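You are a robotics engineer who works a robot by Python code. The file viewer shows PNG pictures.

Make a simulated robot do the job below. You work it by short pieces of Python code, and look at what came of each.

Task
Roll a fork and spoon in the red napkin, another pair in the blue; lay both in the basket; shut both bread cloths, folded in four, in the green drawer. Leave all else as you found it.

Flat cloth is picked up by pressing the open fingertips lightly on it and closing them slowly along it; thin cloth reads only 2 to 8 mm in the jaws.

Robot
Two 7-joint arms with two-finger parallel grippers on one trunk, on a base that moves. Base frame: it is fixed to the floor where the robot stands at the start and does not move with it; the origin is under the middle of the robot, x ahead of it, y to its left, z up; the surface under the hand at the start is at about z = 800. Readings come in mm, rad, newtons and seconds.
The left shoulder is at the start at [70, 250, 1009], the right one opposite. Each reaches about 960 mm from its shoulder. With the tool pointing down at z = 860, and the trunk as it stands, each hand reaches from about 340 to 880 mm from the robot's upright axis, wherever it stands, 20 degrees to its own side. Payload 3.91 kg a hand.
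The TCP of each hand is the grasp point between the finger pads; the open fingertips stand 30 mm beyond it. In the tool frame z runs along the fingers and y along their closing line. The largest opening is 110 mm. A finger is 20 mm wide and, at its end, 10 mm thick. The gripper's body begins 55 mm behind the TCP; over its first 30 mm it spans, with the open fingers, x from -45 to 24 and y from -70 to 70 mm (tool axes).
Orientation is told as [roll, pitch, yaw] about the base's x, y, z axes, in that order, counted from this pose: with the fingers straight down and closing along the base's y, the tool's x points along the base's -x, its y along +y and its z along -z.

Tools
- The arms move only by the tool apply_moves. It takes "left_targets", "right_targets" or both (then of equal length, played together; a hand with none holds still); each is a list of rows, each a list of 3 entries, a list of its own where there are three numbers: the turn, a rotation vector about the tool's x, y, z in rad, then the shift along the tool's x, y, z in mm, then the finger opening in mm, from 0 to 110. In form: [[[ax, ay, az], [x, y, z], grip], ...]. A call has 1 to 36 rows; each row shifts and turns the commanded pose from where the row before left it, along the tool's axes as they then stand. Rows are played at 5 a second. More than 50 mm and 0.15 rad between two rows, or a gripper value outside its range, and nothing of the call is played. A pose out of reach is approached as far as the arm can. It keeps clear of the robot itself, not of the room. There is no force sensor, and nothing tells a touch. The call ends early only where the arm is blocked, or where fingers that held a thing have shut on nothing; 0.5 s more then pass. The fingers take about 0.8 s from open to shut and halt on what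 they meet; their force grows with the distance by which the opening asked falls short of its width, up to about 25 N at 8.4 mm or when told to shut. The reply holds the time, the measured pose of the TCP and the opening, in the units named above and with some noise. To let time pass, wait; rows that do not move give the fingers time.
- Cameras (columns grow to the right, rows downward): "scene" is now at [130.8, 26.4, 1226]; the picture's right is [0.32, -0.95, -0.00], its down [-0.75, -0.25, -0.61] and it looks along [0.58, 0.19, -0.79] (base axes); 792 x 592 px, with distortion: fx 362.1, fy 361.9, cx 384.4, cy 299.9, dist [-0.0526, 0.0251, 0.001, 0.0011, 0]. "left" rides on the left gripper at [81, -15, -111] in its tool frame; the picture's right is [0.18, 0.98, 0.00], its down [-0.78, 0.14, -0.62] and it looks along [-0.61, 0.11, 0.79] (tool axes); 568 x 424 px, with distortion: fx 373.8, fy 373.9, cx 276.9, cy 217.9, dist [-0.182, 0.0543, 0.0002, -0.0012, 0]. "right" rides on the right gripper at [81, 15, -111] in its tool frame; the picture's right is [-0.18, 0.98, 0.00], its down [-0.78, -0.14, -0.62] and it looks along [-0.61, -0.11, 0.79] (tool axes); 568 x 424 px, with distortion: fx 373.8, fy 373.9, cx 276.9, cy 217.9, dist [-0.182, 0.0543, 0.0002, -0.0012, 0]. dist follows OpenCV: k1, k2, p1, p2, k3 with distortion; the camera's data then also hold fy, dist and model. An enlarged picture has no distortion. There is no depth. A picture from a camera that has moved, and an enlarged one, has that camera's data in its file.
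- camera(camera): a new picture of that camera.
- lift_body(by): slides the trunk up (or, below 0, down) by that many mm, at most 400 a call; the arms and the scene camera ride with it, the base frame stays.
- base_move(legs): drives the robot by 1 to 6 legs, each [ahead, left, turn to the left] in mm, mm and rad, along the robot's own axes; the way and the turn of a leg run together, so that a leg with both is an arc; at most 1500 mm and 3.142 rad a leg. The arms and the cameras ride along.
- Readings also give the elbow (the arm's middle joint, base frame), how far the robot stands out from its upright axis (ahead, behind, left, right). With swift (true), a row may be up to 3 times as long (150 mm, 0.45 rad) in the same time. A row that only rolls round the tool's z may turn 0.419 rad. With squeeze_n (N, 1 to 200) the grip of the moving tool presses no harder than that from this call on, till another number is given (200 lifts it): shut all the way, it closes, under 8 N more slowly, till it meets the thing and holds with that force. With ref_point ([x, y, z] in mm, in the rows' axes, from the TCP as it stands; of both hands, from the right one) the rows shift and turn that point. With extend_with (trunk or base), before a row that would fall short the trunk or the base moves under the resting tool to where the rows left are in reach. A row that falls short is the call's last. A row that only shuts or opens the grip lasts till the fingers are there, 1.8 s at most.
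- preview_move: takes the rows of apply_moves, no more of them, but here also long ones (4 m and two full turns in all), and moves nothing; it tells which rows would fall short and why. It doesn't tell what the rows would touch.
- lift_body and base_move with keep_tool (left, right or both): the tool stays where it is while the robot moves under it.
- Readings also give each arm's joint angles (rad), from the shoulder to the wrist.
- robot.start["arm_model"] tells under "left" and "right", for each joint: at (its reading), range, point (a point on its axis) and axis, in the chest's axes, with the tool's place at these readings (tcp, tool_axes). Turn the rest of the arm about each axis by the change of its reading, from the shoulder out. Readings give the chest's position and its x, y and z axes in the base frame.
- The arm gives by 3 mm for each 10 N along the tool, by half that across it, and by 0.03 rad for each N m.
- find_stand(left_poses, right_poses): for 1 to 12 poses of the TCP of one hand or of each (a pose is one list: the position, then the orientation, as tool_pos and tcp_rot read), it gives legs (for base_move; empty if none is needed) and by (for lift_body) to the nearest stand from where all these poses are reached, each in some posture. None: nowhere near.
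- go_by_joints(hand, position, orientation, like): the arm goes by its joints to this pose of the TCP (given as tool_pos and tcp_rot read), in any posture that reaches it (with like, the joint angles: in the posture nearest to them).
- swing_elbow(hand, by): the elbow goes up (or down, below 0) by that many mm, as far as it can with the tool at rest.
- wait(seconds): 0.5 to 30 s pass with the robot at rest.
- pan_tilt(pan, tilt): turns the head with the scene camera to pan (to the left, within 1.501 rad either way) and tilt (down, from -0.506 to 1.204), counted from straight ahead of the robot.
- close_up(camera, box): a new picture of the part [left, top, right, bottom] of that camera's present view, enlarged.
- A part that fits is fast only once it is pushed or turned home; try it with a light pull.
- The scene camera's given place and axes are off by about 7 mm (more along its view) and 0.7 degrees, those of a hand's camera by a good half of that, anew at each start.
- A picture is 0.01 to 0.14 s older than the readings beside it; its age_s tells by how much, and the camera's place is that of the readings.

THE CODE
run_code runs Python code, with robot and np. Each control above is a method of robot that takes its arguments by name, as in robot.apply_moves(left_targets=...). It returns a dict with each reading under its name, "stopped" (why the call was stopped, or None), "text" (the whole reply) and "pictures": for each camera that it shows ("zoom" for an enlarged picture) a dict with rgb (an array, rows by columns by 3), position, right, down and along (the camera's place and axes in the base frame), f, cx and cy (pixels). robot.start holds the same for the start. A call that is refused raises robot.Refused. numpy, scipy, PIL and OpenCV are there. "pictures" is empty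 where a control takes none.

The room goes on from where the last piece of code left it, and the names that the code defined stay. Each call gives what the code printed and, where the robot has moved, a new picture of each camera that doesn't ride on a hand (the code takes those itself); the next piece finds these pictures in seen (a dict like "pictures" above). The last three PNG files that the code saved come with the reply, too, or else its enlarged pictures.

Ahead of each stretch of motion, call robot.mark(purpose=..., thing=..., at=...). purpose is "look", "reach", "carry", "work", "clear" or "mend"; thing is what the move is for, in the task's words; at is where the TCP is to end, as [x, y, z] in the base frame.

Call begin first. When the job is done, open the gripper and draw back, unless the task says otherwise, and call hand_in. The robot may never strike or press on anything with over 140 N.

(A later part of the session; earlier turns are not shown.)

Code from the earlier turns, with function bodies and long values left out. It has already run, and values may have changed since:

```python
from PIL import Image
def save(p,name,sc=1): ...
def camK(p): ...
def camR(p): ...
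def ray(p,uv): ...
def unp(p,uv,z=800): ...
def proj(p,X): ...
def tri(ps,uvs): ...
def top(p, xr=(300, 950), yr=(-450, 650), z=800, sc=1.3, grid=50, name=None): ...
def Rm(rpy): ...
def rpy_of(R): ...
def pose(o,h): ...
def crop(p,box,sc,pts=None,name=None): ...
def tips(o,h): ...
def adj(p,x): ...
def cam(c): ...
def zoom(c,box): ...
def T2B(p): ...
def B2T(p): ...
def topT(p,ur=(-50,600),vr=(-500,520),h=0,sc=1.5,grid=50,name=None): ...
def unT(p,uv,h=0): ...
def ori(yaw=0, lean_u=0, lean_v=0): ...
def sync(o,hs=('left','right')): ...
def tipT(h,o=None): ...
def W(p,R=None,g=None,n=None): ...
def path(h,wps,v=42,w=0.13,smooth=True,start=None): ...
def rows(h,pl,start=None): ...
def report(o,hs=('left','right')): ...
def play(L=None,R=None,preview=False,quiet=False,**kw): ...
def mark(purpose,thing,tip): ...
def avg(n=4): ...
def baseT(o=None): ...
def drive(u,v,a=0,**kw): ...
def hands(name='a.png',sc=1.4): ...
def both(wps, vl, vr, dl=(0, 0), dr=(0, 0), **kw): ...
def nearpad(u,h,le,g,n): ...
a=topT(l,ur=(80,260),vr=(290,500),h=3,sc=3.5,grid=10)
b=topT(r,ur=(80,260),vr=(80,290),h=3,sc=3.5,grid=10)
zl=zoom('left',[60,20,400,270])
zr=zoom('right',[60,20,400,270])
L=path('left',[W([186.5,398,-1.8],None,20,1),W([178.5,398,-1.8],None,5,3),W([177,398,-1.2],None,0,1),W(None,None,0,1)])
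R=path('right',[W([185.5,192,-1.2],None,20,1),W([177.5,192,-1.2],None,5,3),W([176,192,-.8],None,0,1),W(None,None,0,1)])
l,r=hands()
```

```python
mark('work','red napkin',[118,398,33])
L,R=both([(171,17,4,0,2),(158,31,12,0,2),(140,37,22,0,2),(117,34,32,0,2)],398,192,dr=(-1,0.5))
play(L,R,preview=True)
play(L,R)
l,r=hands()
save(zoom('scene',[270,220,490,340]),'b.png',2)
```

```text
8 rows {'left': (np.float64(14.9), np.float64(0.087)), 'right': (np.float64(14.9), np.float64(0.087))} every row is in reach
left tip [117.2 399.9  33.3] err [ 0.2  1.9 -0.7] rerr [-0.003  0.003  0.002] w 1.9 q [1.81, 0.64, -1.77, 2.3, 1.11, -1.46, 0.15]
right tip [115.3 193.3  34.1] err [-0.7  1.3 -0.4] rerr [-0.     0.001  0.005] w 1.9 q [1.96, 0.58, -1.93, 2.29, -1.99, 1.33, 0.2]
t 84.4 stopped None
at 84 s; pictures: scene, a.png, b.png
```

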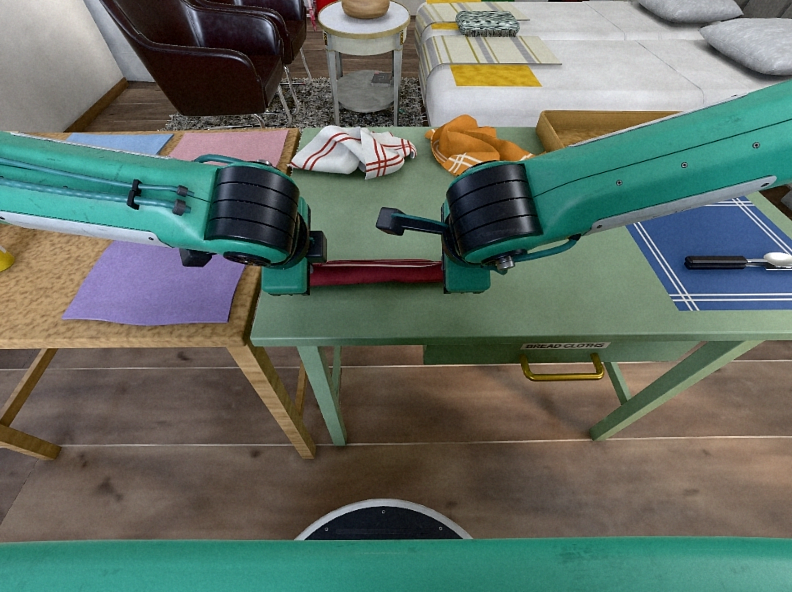

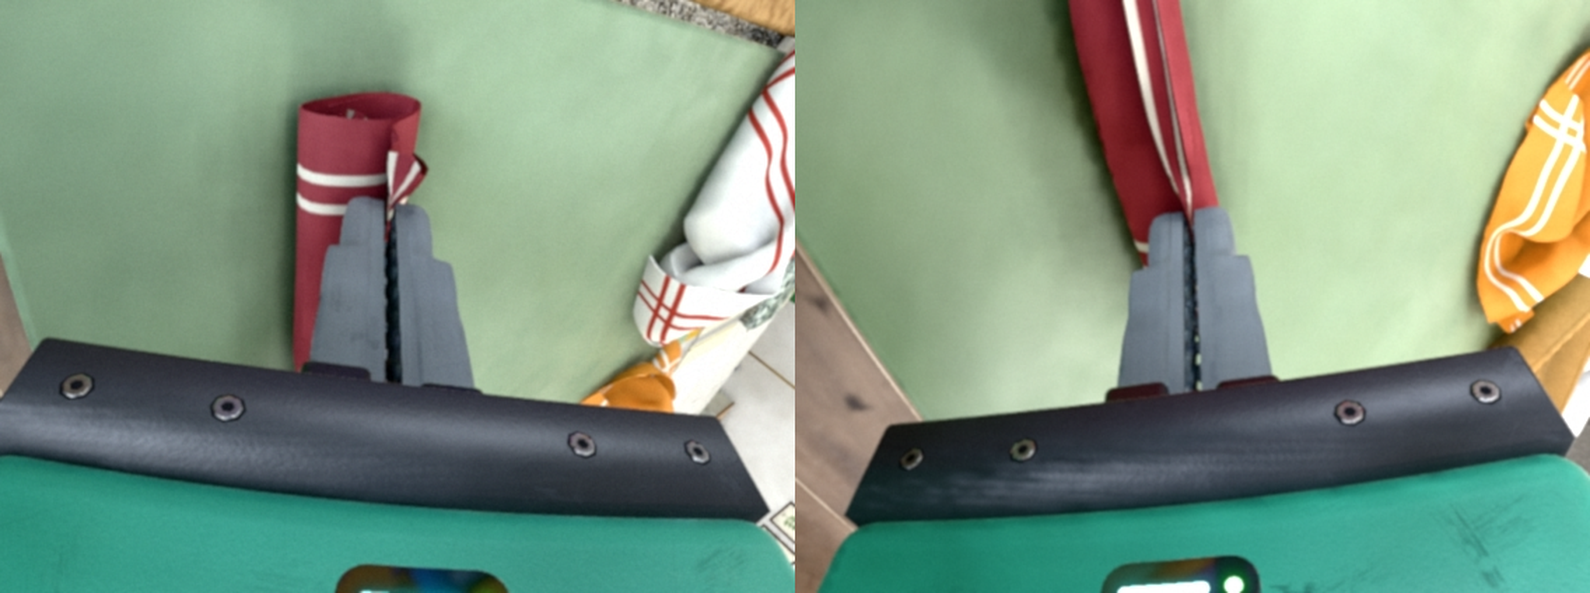

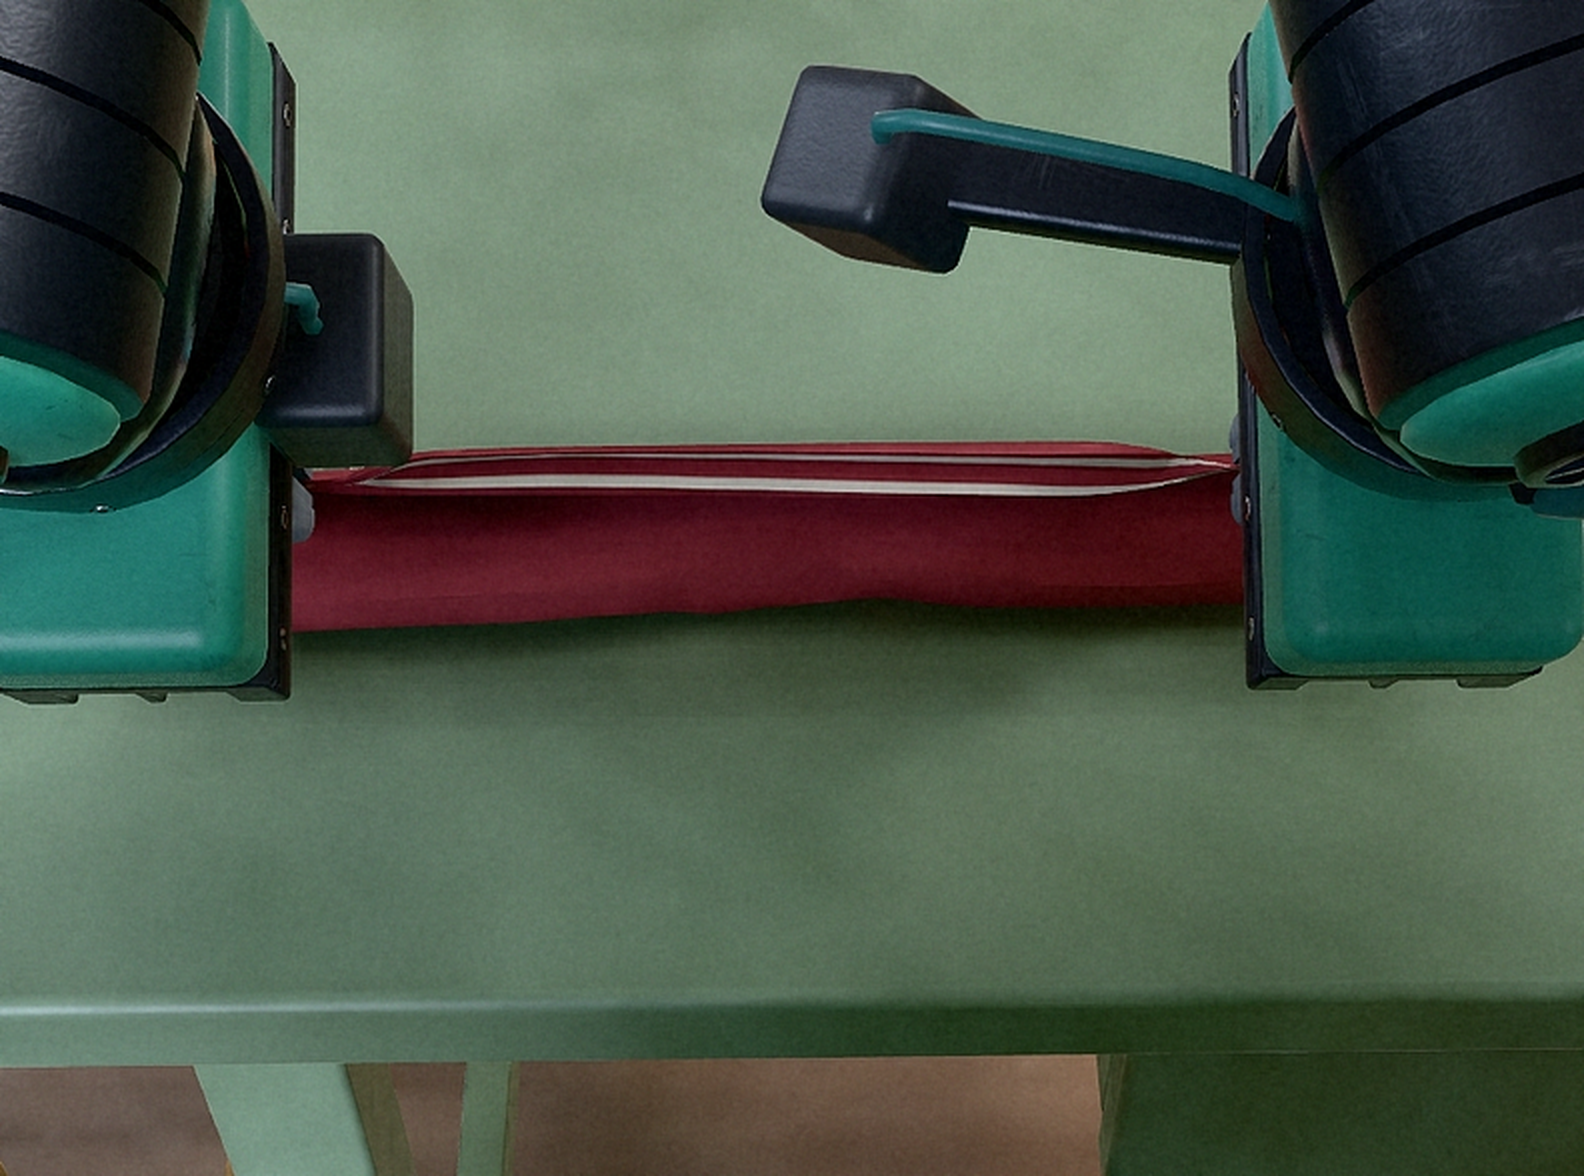

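```python
def farpad(u,h,le,g,n):
    a=np.radians(le);return (u-g/2*np.cos(a),h-g/2*np.sin(a),le,g,n)
L,R=both([(111,31,34,0,1),farpad(111,31,32,16,2),farpad(103,28,28,18,1),farpad(92,25,24,18,1),(74,42,16,26,1),(76,62,6,40,2)],398,192,dr=(-1,0.5))
play(L,R)
l,r=hands()
save(zoom('scene',[270,220,490,340]),'b.png',2)
```

```text
left tip [ 76.  398.7  61.6] err [ 0.   0.7 -0.4] rerr [-0.003  0.001 -0.003] w 40.0 q [1.84, 0.65, -1.65, 2.14, 1.69, -1.52, -0.08]
right tip [ 74.3 193.2  62.5] err [-0.7  1.2 -0. ] rerr [ 0.002  0.004 -0.   ] w 40.0 q [1.98, 0.6, -1.81, 2.12, -1.38, 1.39, -0.1]
t 86.5 stopped None
at 86 s; pictures: scene, a.png, b.png
```

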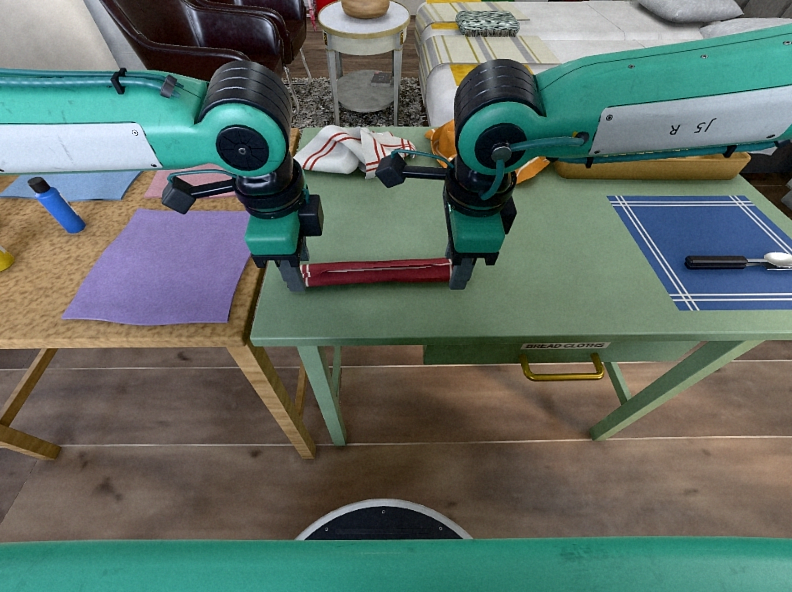

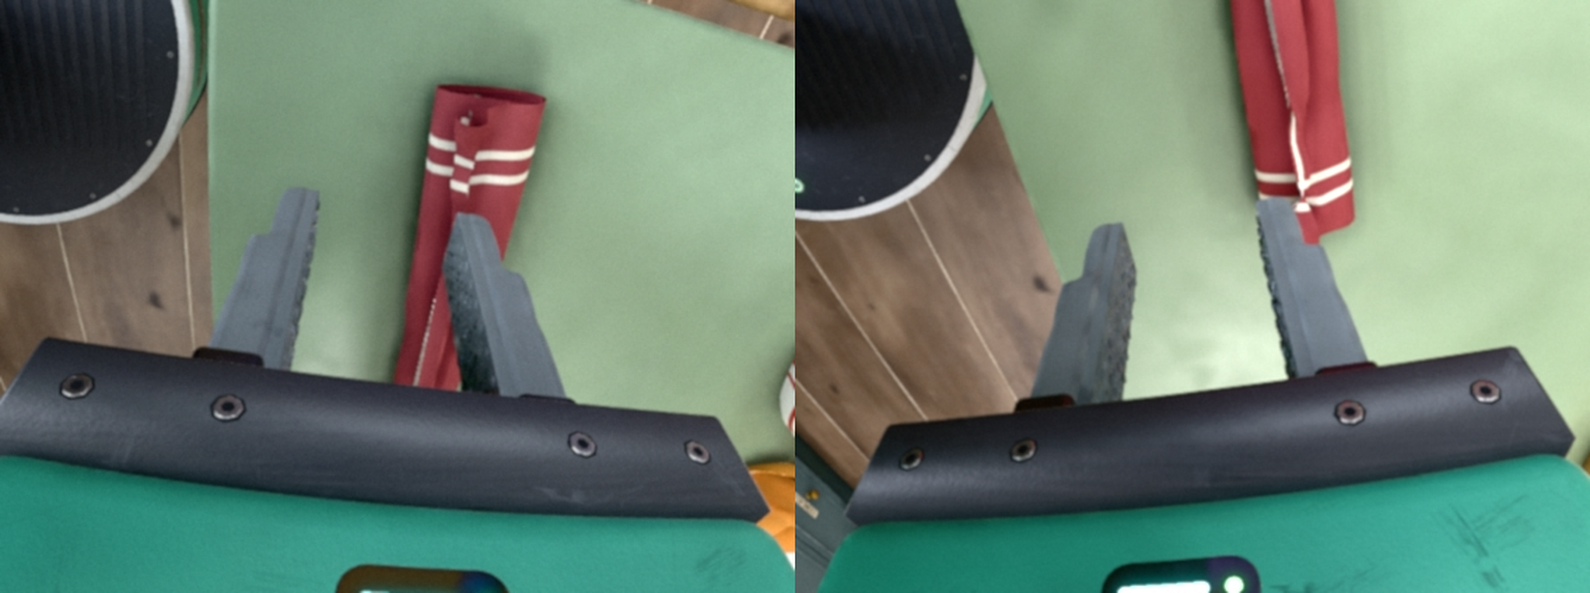

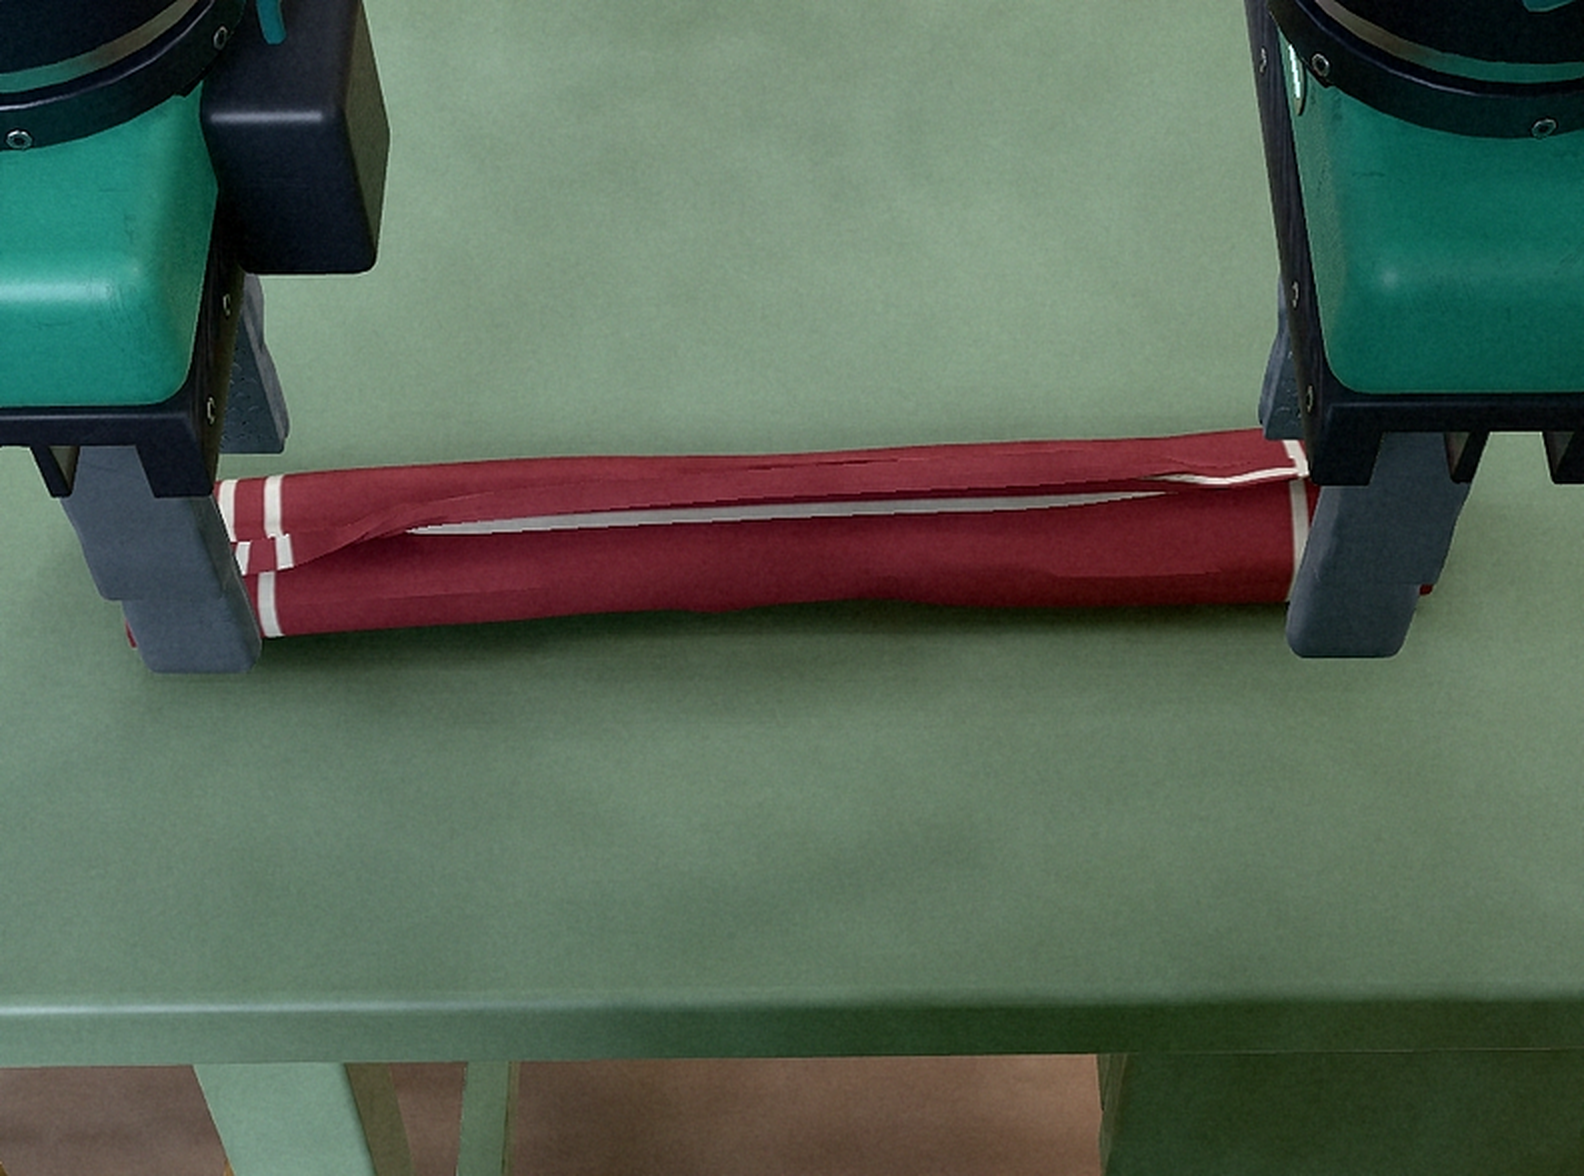

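```python
mark('reach','blue napkin',[70,-178,60])
o=drive(-400,-290,0)
s=cam('scene');topT(s,ur=(-50,620),vr=(-550,480),name='b.png')
l=cam('left');r=cam('right')
a=topT(l,ur=(0,200),vr=(-300,-90),h=0,sc=3.5,grid=10);b=topT(r,ur=(0,200),vr=(-500,-290),h=0,sc=3.5,grid=10)
Image.fromarray(np.hstack([a,b])).save('a.png')
```

```text
leg [ 1.82300e+00 -5.85587e+02  1.30000e-02] -> [-3.94354e+02 -2.95184e+02  2.00000e-03] None
left tip [  74.4 -185.6   61.3] err [0. 0. 0.] rerr [0. 0. 0.] w 40.0 q [1.84, 0.65, -1.65, 2.14, 1.69, -1.52, -0.08]
right tip [  75.  -391.2   62.3] err [0. 0. 0.] rerr [0. 0. 0.] w 40.0 q [1.98, 0.6, -1.81, 2.12, -1.39, 1.39, -0.1]
t 89.9 stopped None
at 90 s; pictures: scene, b.png, a.png
```

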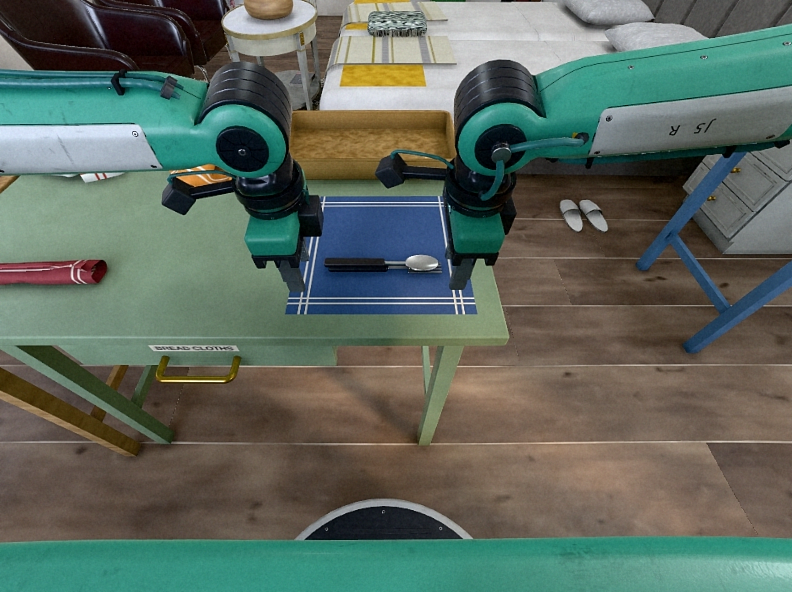

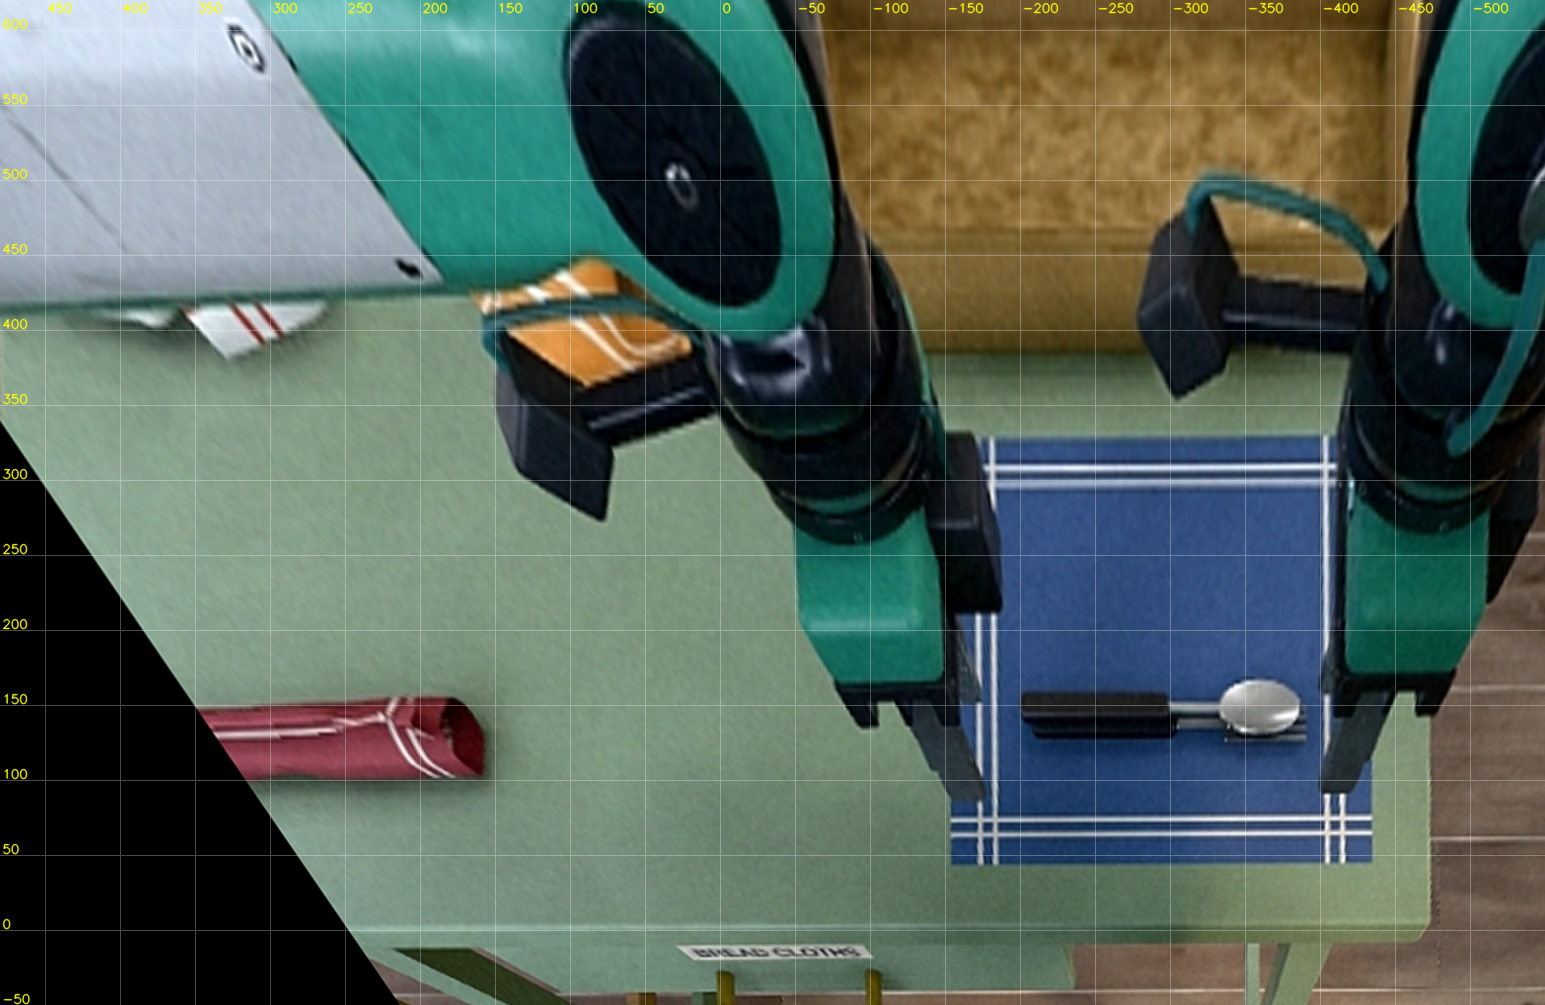

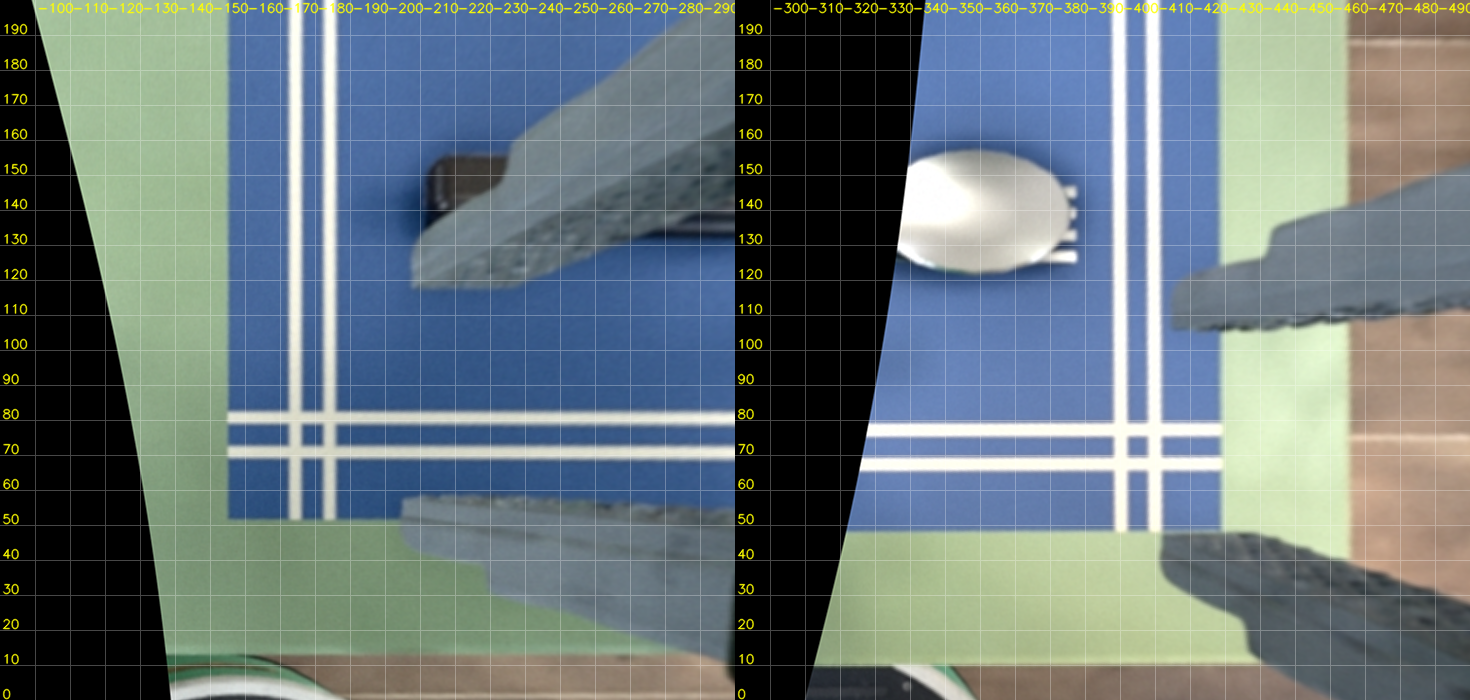

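```python
save(zoom('scene',[20,240,130,310]),'b.png',1.5)
mark('reach','blue napkin',[66,-183,-2])
L=path('left',[W([66,-183,16],ori(-90),30,3),W([66,-183,3],None,30,1),W([66,-183,-2.4],None,30,1)])
R=path('right',[W([63,-403,16],ori(-90),30,3),W([63,-403,3],None,30,1),W([63,-403,-1.6],None,30,1)])
play(L,R)
l,r=hands()
```

```text
left tip [  66.2 -183.6   -0.4] err [ 0.2 -0.6  2. ] rerr [-0.001 -0.007 -0.   ] w 30.1 q [1.72, 0.65, -1.7, 2.12, 1.64, -1.47, -0.11]
right tip [  62.7 -403.8    0.8] err [-0.3 -0.8  2.4] rerr [ 0.003 -0.005  0.004] w 29.8 q [1.87, 0.62, -1.86, 2.13, -1.43, 1.34, -0.11]
t 91.2 stopped None
at 91 s; pictures: scene, b.png, a.png
```

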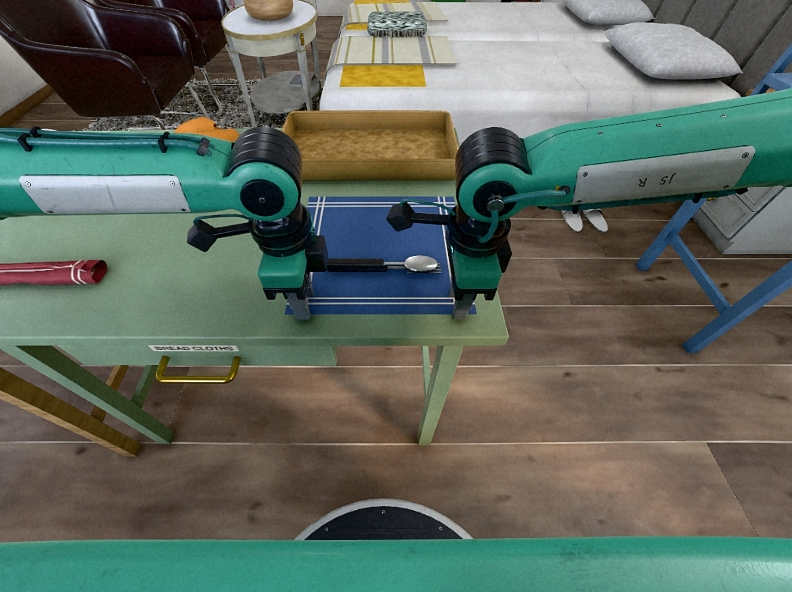

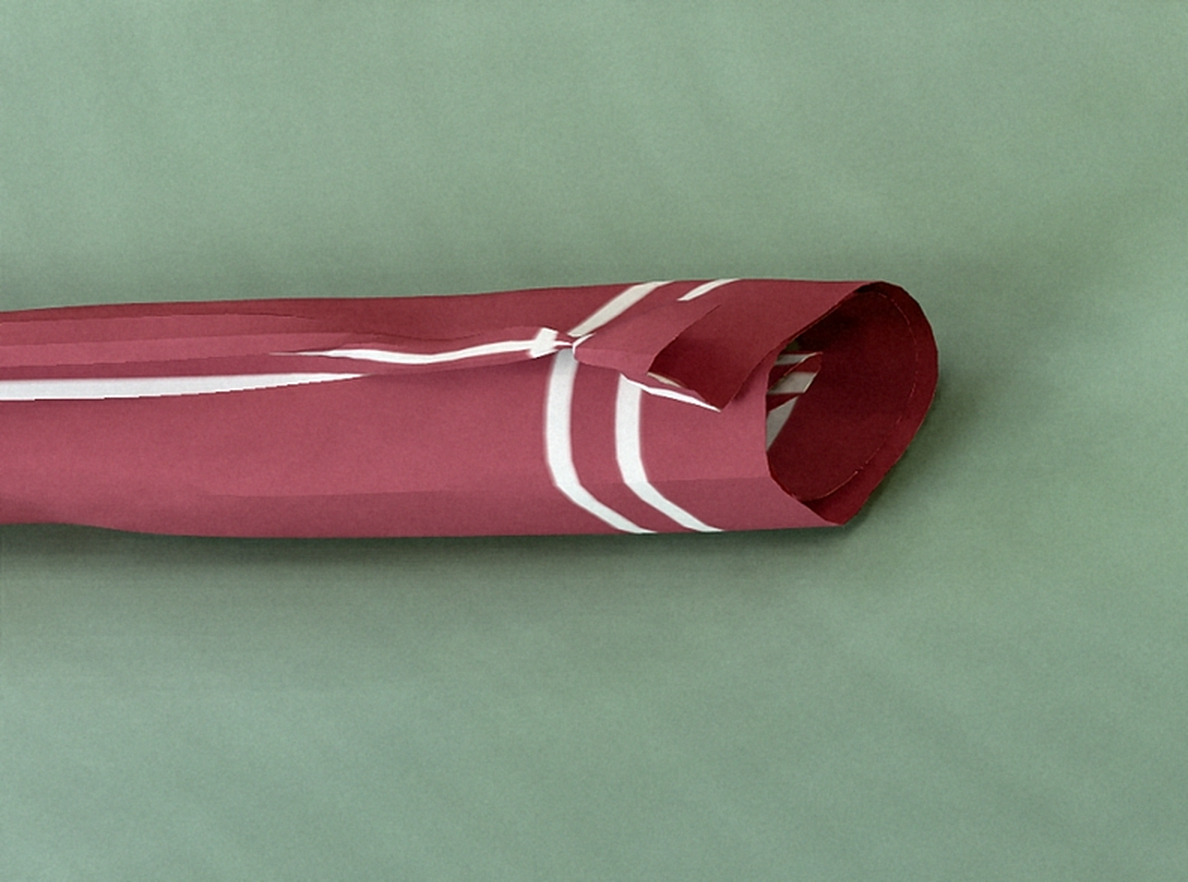

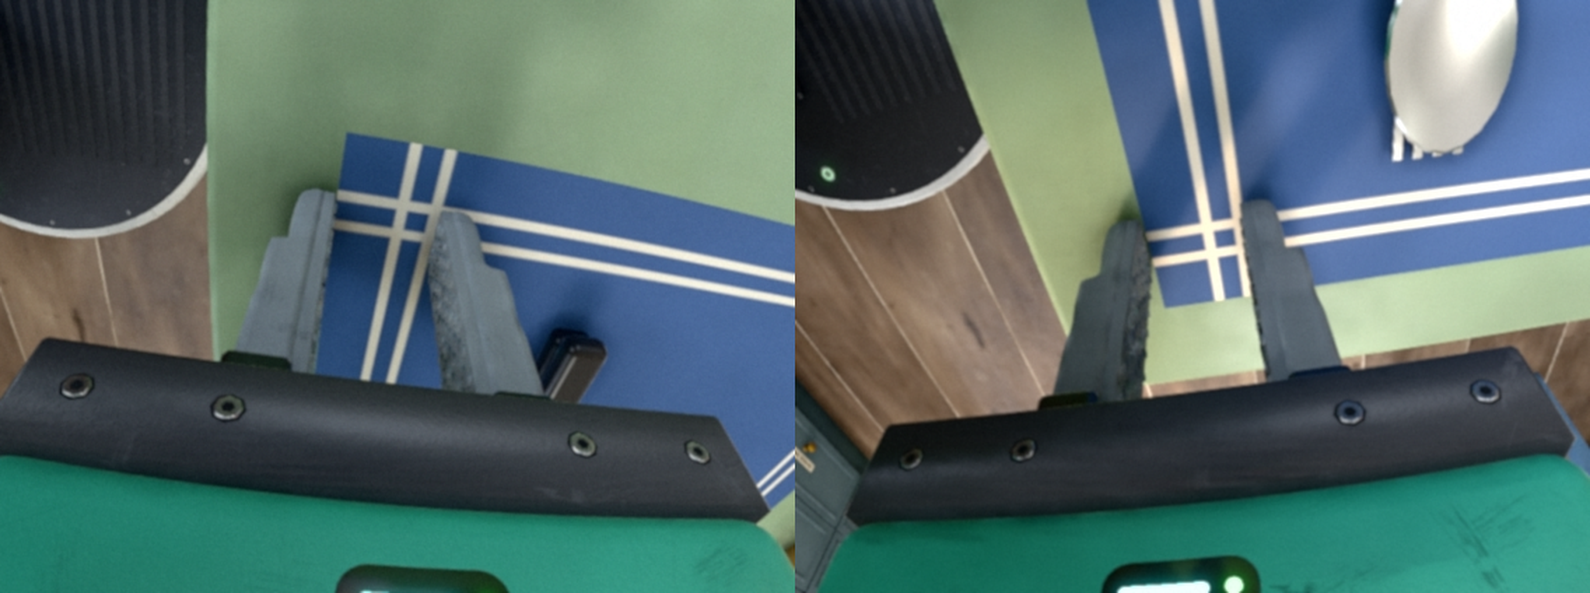

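```python
mark('work','blue napkin',[150,-183,25])
L=path('left',[W([67.5,-183,-2.4],None,25,1),W([78,-183,-2.4],None,5,4),W([80,-183,-1.8],None,0,1),W(None,None,0,1)])
R=path('right',[W([64.5,-403,-1.6],None,25,1),W([75,-403,-1.6],None,5,4),W([77,-403,-1],None,0,1),W(None,None,0,1)])
o=play(L,R)
hands('b.png')
assert min(o['left_width'],o['right_width'])>1.0
L,R=both([(88,20,-10,0,2),(105,37,-22,0,2),(128,39,-34,0,2),(149,26,-44,0,2)],-183,-403,dr=(-3,0.5))
play(L,R)
l,r=hands()
save(zoom('scene',[265,200,505,330]),'c.png',2)
```

```text
left tip [  79.8 -183.5   -0.3] err [-0.2 -0.5  1.5] rerr [-0.002 -0.002 -0.002] w 1.6 q [1.73, 0.64, -1.71, 2.08, 1.66, -1.46, -0.15]
right tip [  77.1 -403.5    0.5] err [ 0.1 -0.5  1.5] rerr [-0.002 -0.003  0.004] w 1.6 q [1.88, 0.61, -1.88, 2.08, -1.42, 1.34, -0.15]
t 93.1 stopped None
left tip [ 149.3 -183.4   26. ] err [ 0.3 -0.4 -0. ] rerr [-0.002 -0.002 -0.003] w 1.6 q [1.65, 0.39, -1.76, 1.29, 2.29, -1.92, -0.62]
right tip [ 145.8 -403.8   26.6] err [-0.2 -0.8  0.1] rerr [ 0.003  0.    -0.002] w 1.6 q [1.68, 0.39, -1.81, 1.31, -0.81, 1.88, -0.62]
t 95.1 stopped None
at 96 s; pictures: scene, b.png, a.png, c.png
```

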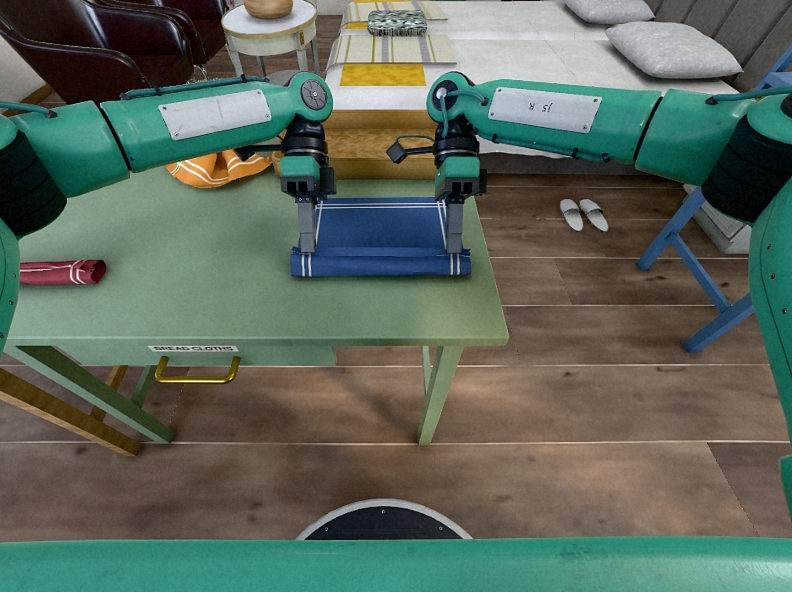

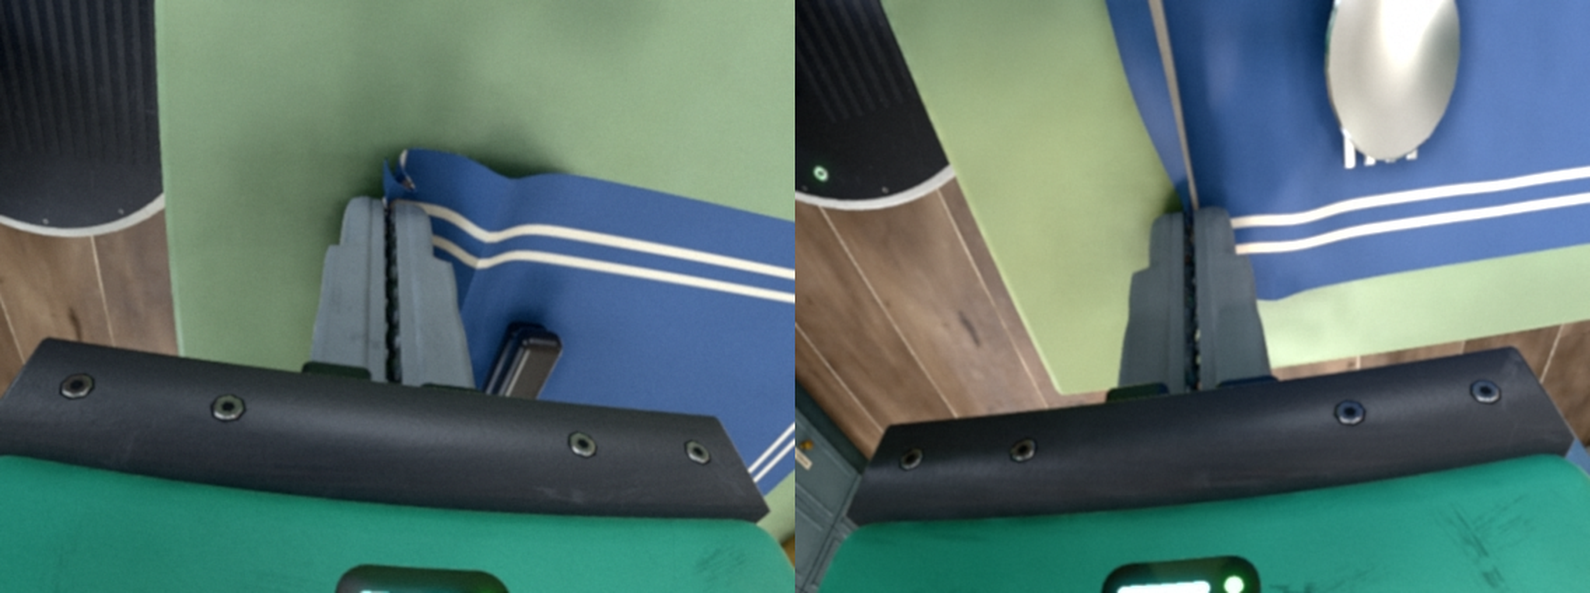

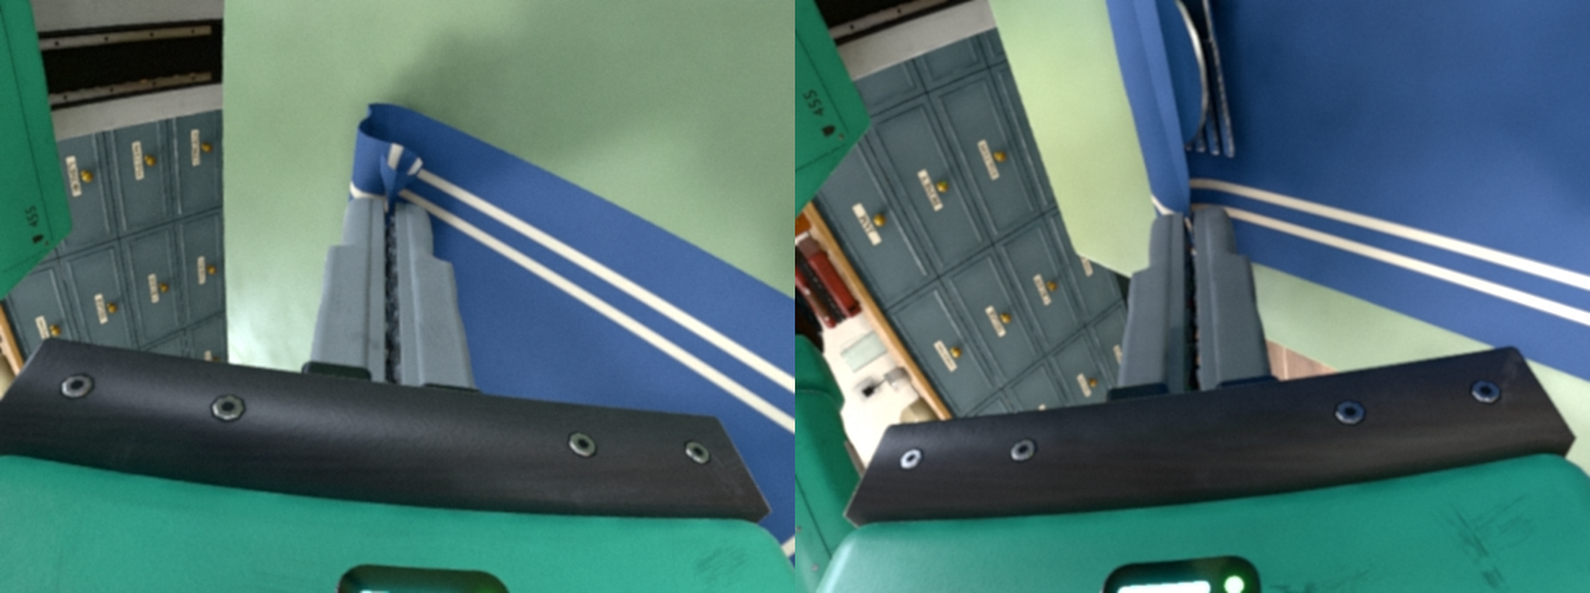

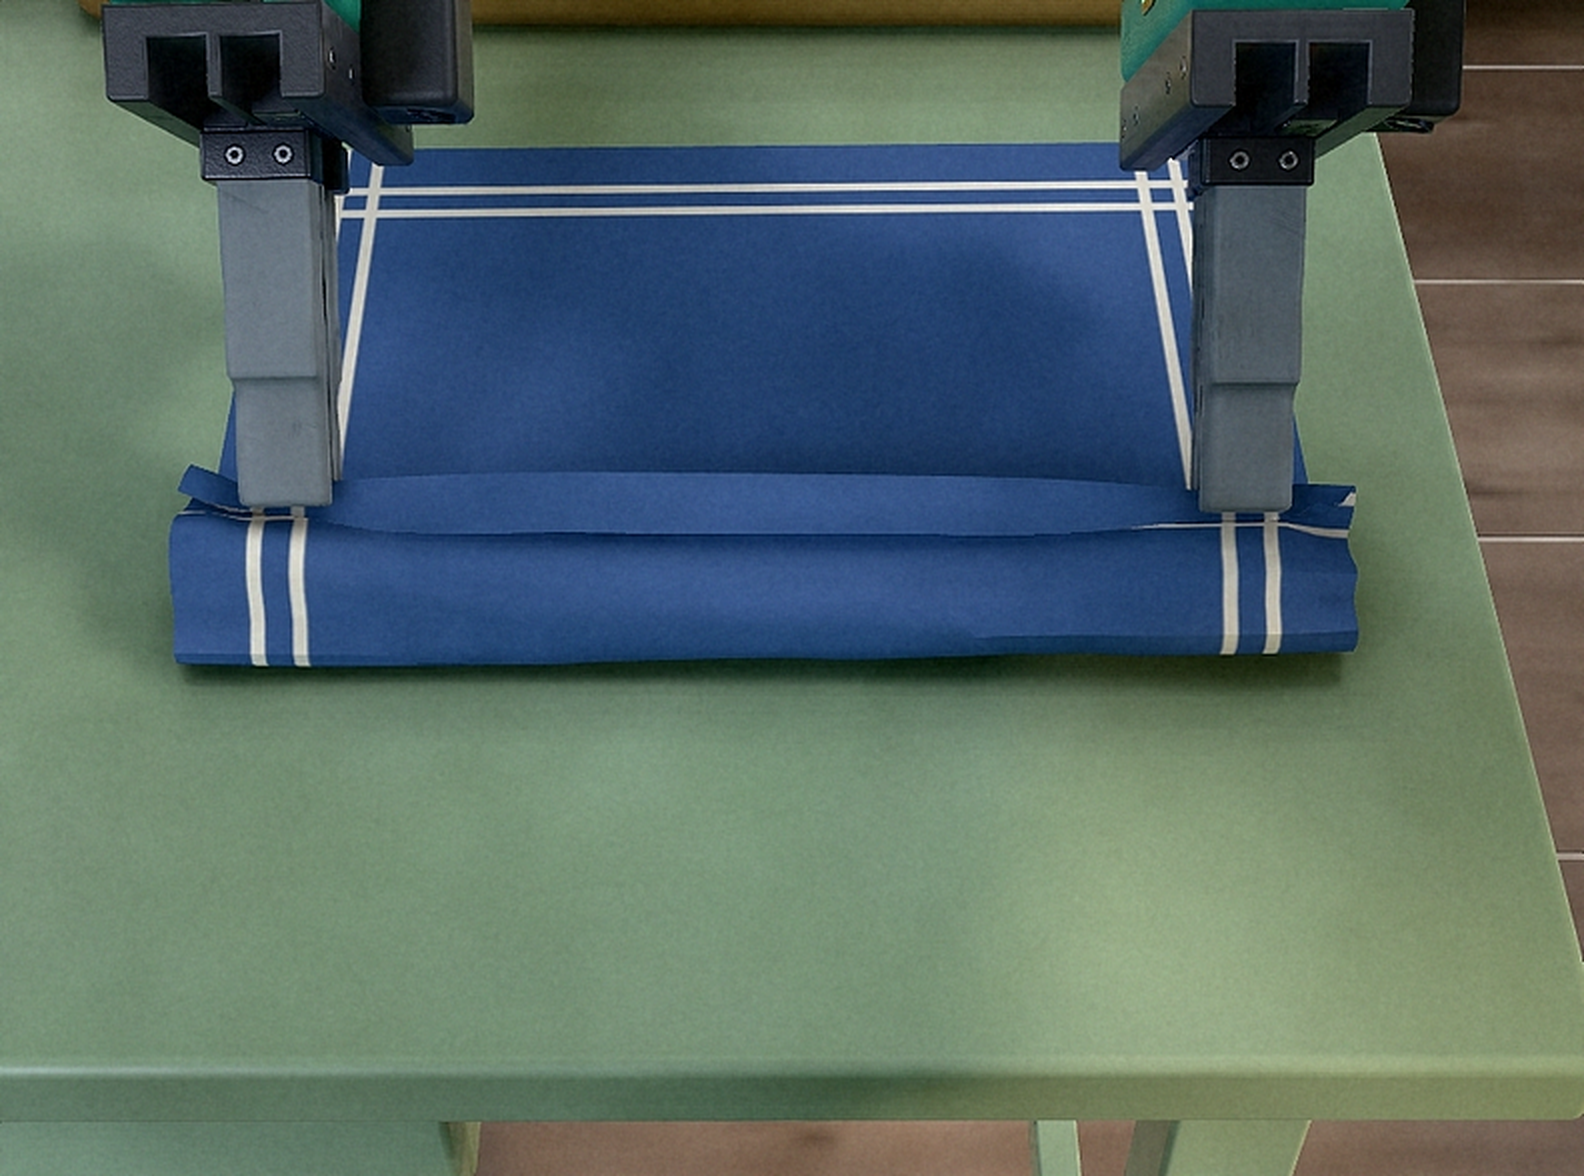

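```python
L,R=both([(153,22,-44,0,1),nearpad(153,22,-36,14,2),nearpad(163,20,-26,22,1),(215,38,-8,28,2),(314,34,0,28,3)],-183,-403,dr=(-3,0.5))
mark('reach','blue napkin',[314,-190,-2])
L[-5:]=path('left',[W([215,-186,38],ori(-90,-8),28,2),W([314,-192,34],ori(-90),28,3)],start=L[-6])
R[-5:]=path('right',[W([212,-400,38],ori(-90,-8),28,2),W([311,-396,34],ori(-90),28,3)],start=R[-6])
play(L,R)
l=cam('left');r=cam('right')
a=topT(l,ur=(220,400),vr=(-300,-90),h=0,sc=3.5,grid=10);b=topT(r,ur=(220,400),vr=(-500,-290),h=0,sc=3.5,grid=10)
Image.fromarray(np.hstack([a,b])).save('a.png')
save(zoom('scene',[265,180,505,320]),'b.png',2)
```

```text
Traceback (most recent call last):
  File "code45", line 6, in <module>
    play(L,R)
    ~~~~^^^^^
  File "code9", line 64, in play
    o=robot.apply_moves(**{h+'_targets':rows(h,pls[h][i:i+36]) for h in pls},**kw)
Refused: row 4 steps farther than a row can; nothing moved
at 96 s; pictures: scene
```

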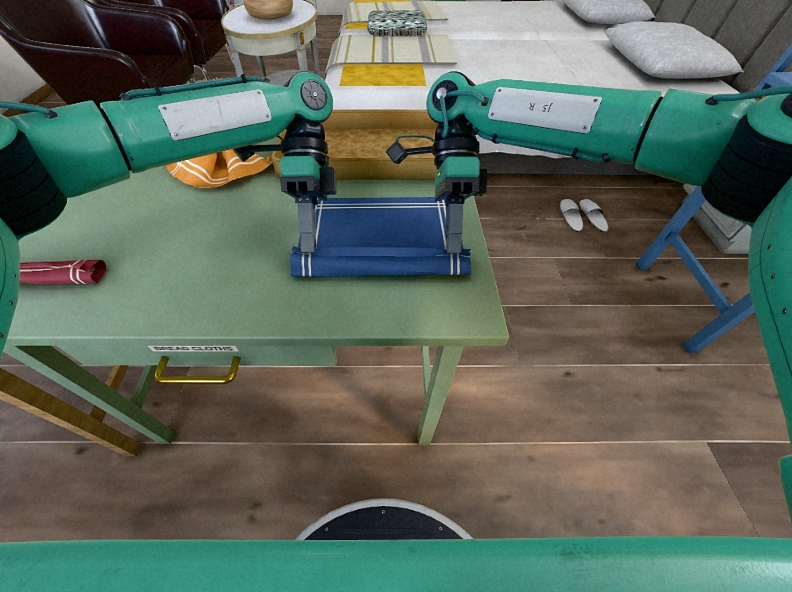

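```python
def both(wps,vl,vr,dl=(0,0),dr=(0,0),**kw):
    # wps: (u,h,lean,grip,n[,inward])
    L=path('left',[W([w[0]+dl[0],vl-(w[5] if len(w)>5 else 0),w[1]+dl[1]],ori(-90,w[2]),w[3],w[4]) for w in wps],**kw)
    R=path('right',[W([w[0]+dr[0],vr+(w[5] if len(w)>5 else 0),w[1]+dr[1]],ori(-90,w[2]),w[3],w[4]) for w in wps],**kw)
    return L,R
L,R=both([(153,22,-44,0,1),nearpad(153,22,-36,14,2),nearpad(163,20,-29,22,1),(215,38,-14,28,2,3),(314,34,0,28,3,8)],-183,-403,dr=(-3,0.5))
play(L,R)
l=cam('left');r=cam('right')
a=topT(l,ur=(220,400),vr=(-300,-90),h=0,sc=3.5,grid=10);b=topT(r,ur=(220,400),vr=(-500,-290),h=0,sc=3.5,grid=10)
Image.fromarray(np.hstack([a,b])).save('a.png')
save(zoom('scene',[265,180,505,320]),'b.png',2)
```

```text
left tip [ 314.2 -191.1   34.6] err [ 0.2 -0.1  0.6] rerr [ 0.002 -0.004 -0.   ] w 28.5 q [1.76, 0.35, -1.76, 1.22, 1.77, -1.51, -0.72]
right tip [ 311.2 -396.    35.3] err [ 0.2 -1.   0.8] rerr [ 0.002 -0.002 -0.002] w 28.2 q [1.8, 0.35, -1.83, 1.24, -1.31, 1.47, -0.71]
t 98.6 stopped None
at 99 s; pictures: scene, a.png, b.png
```

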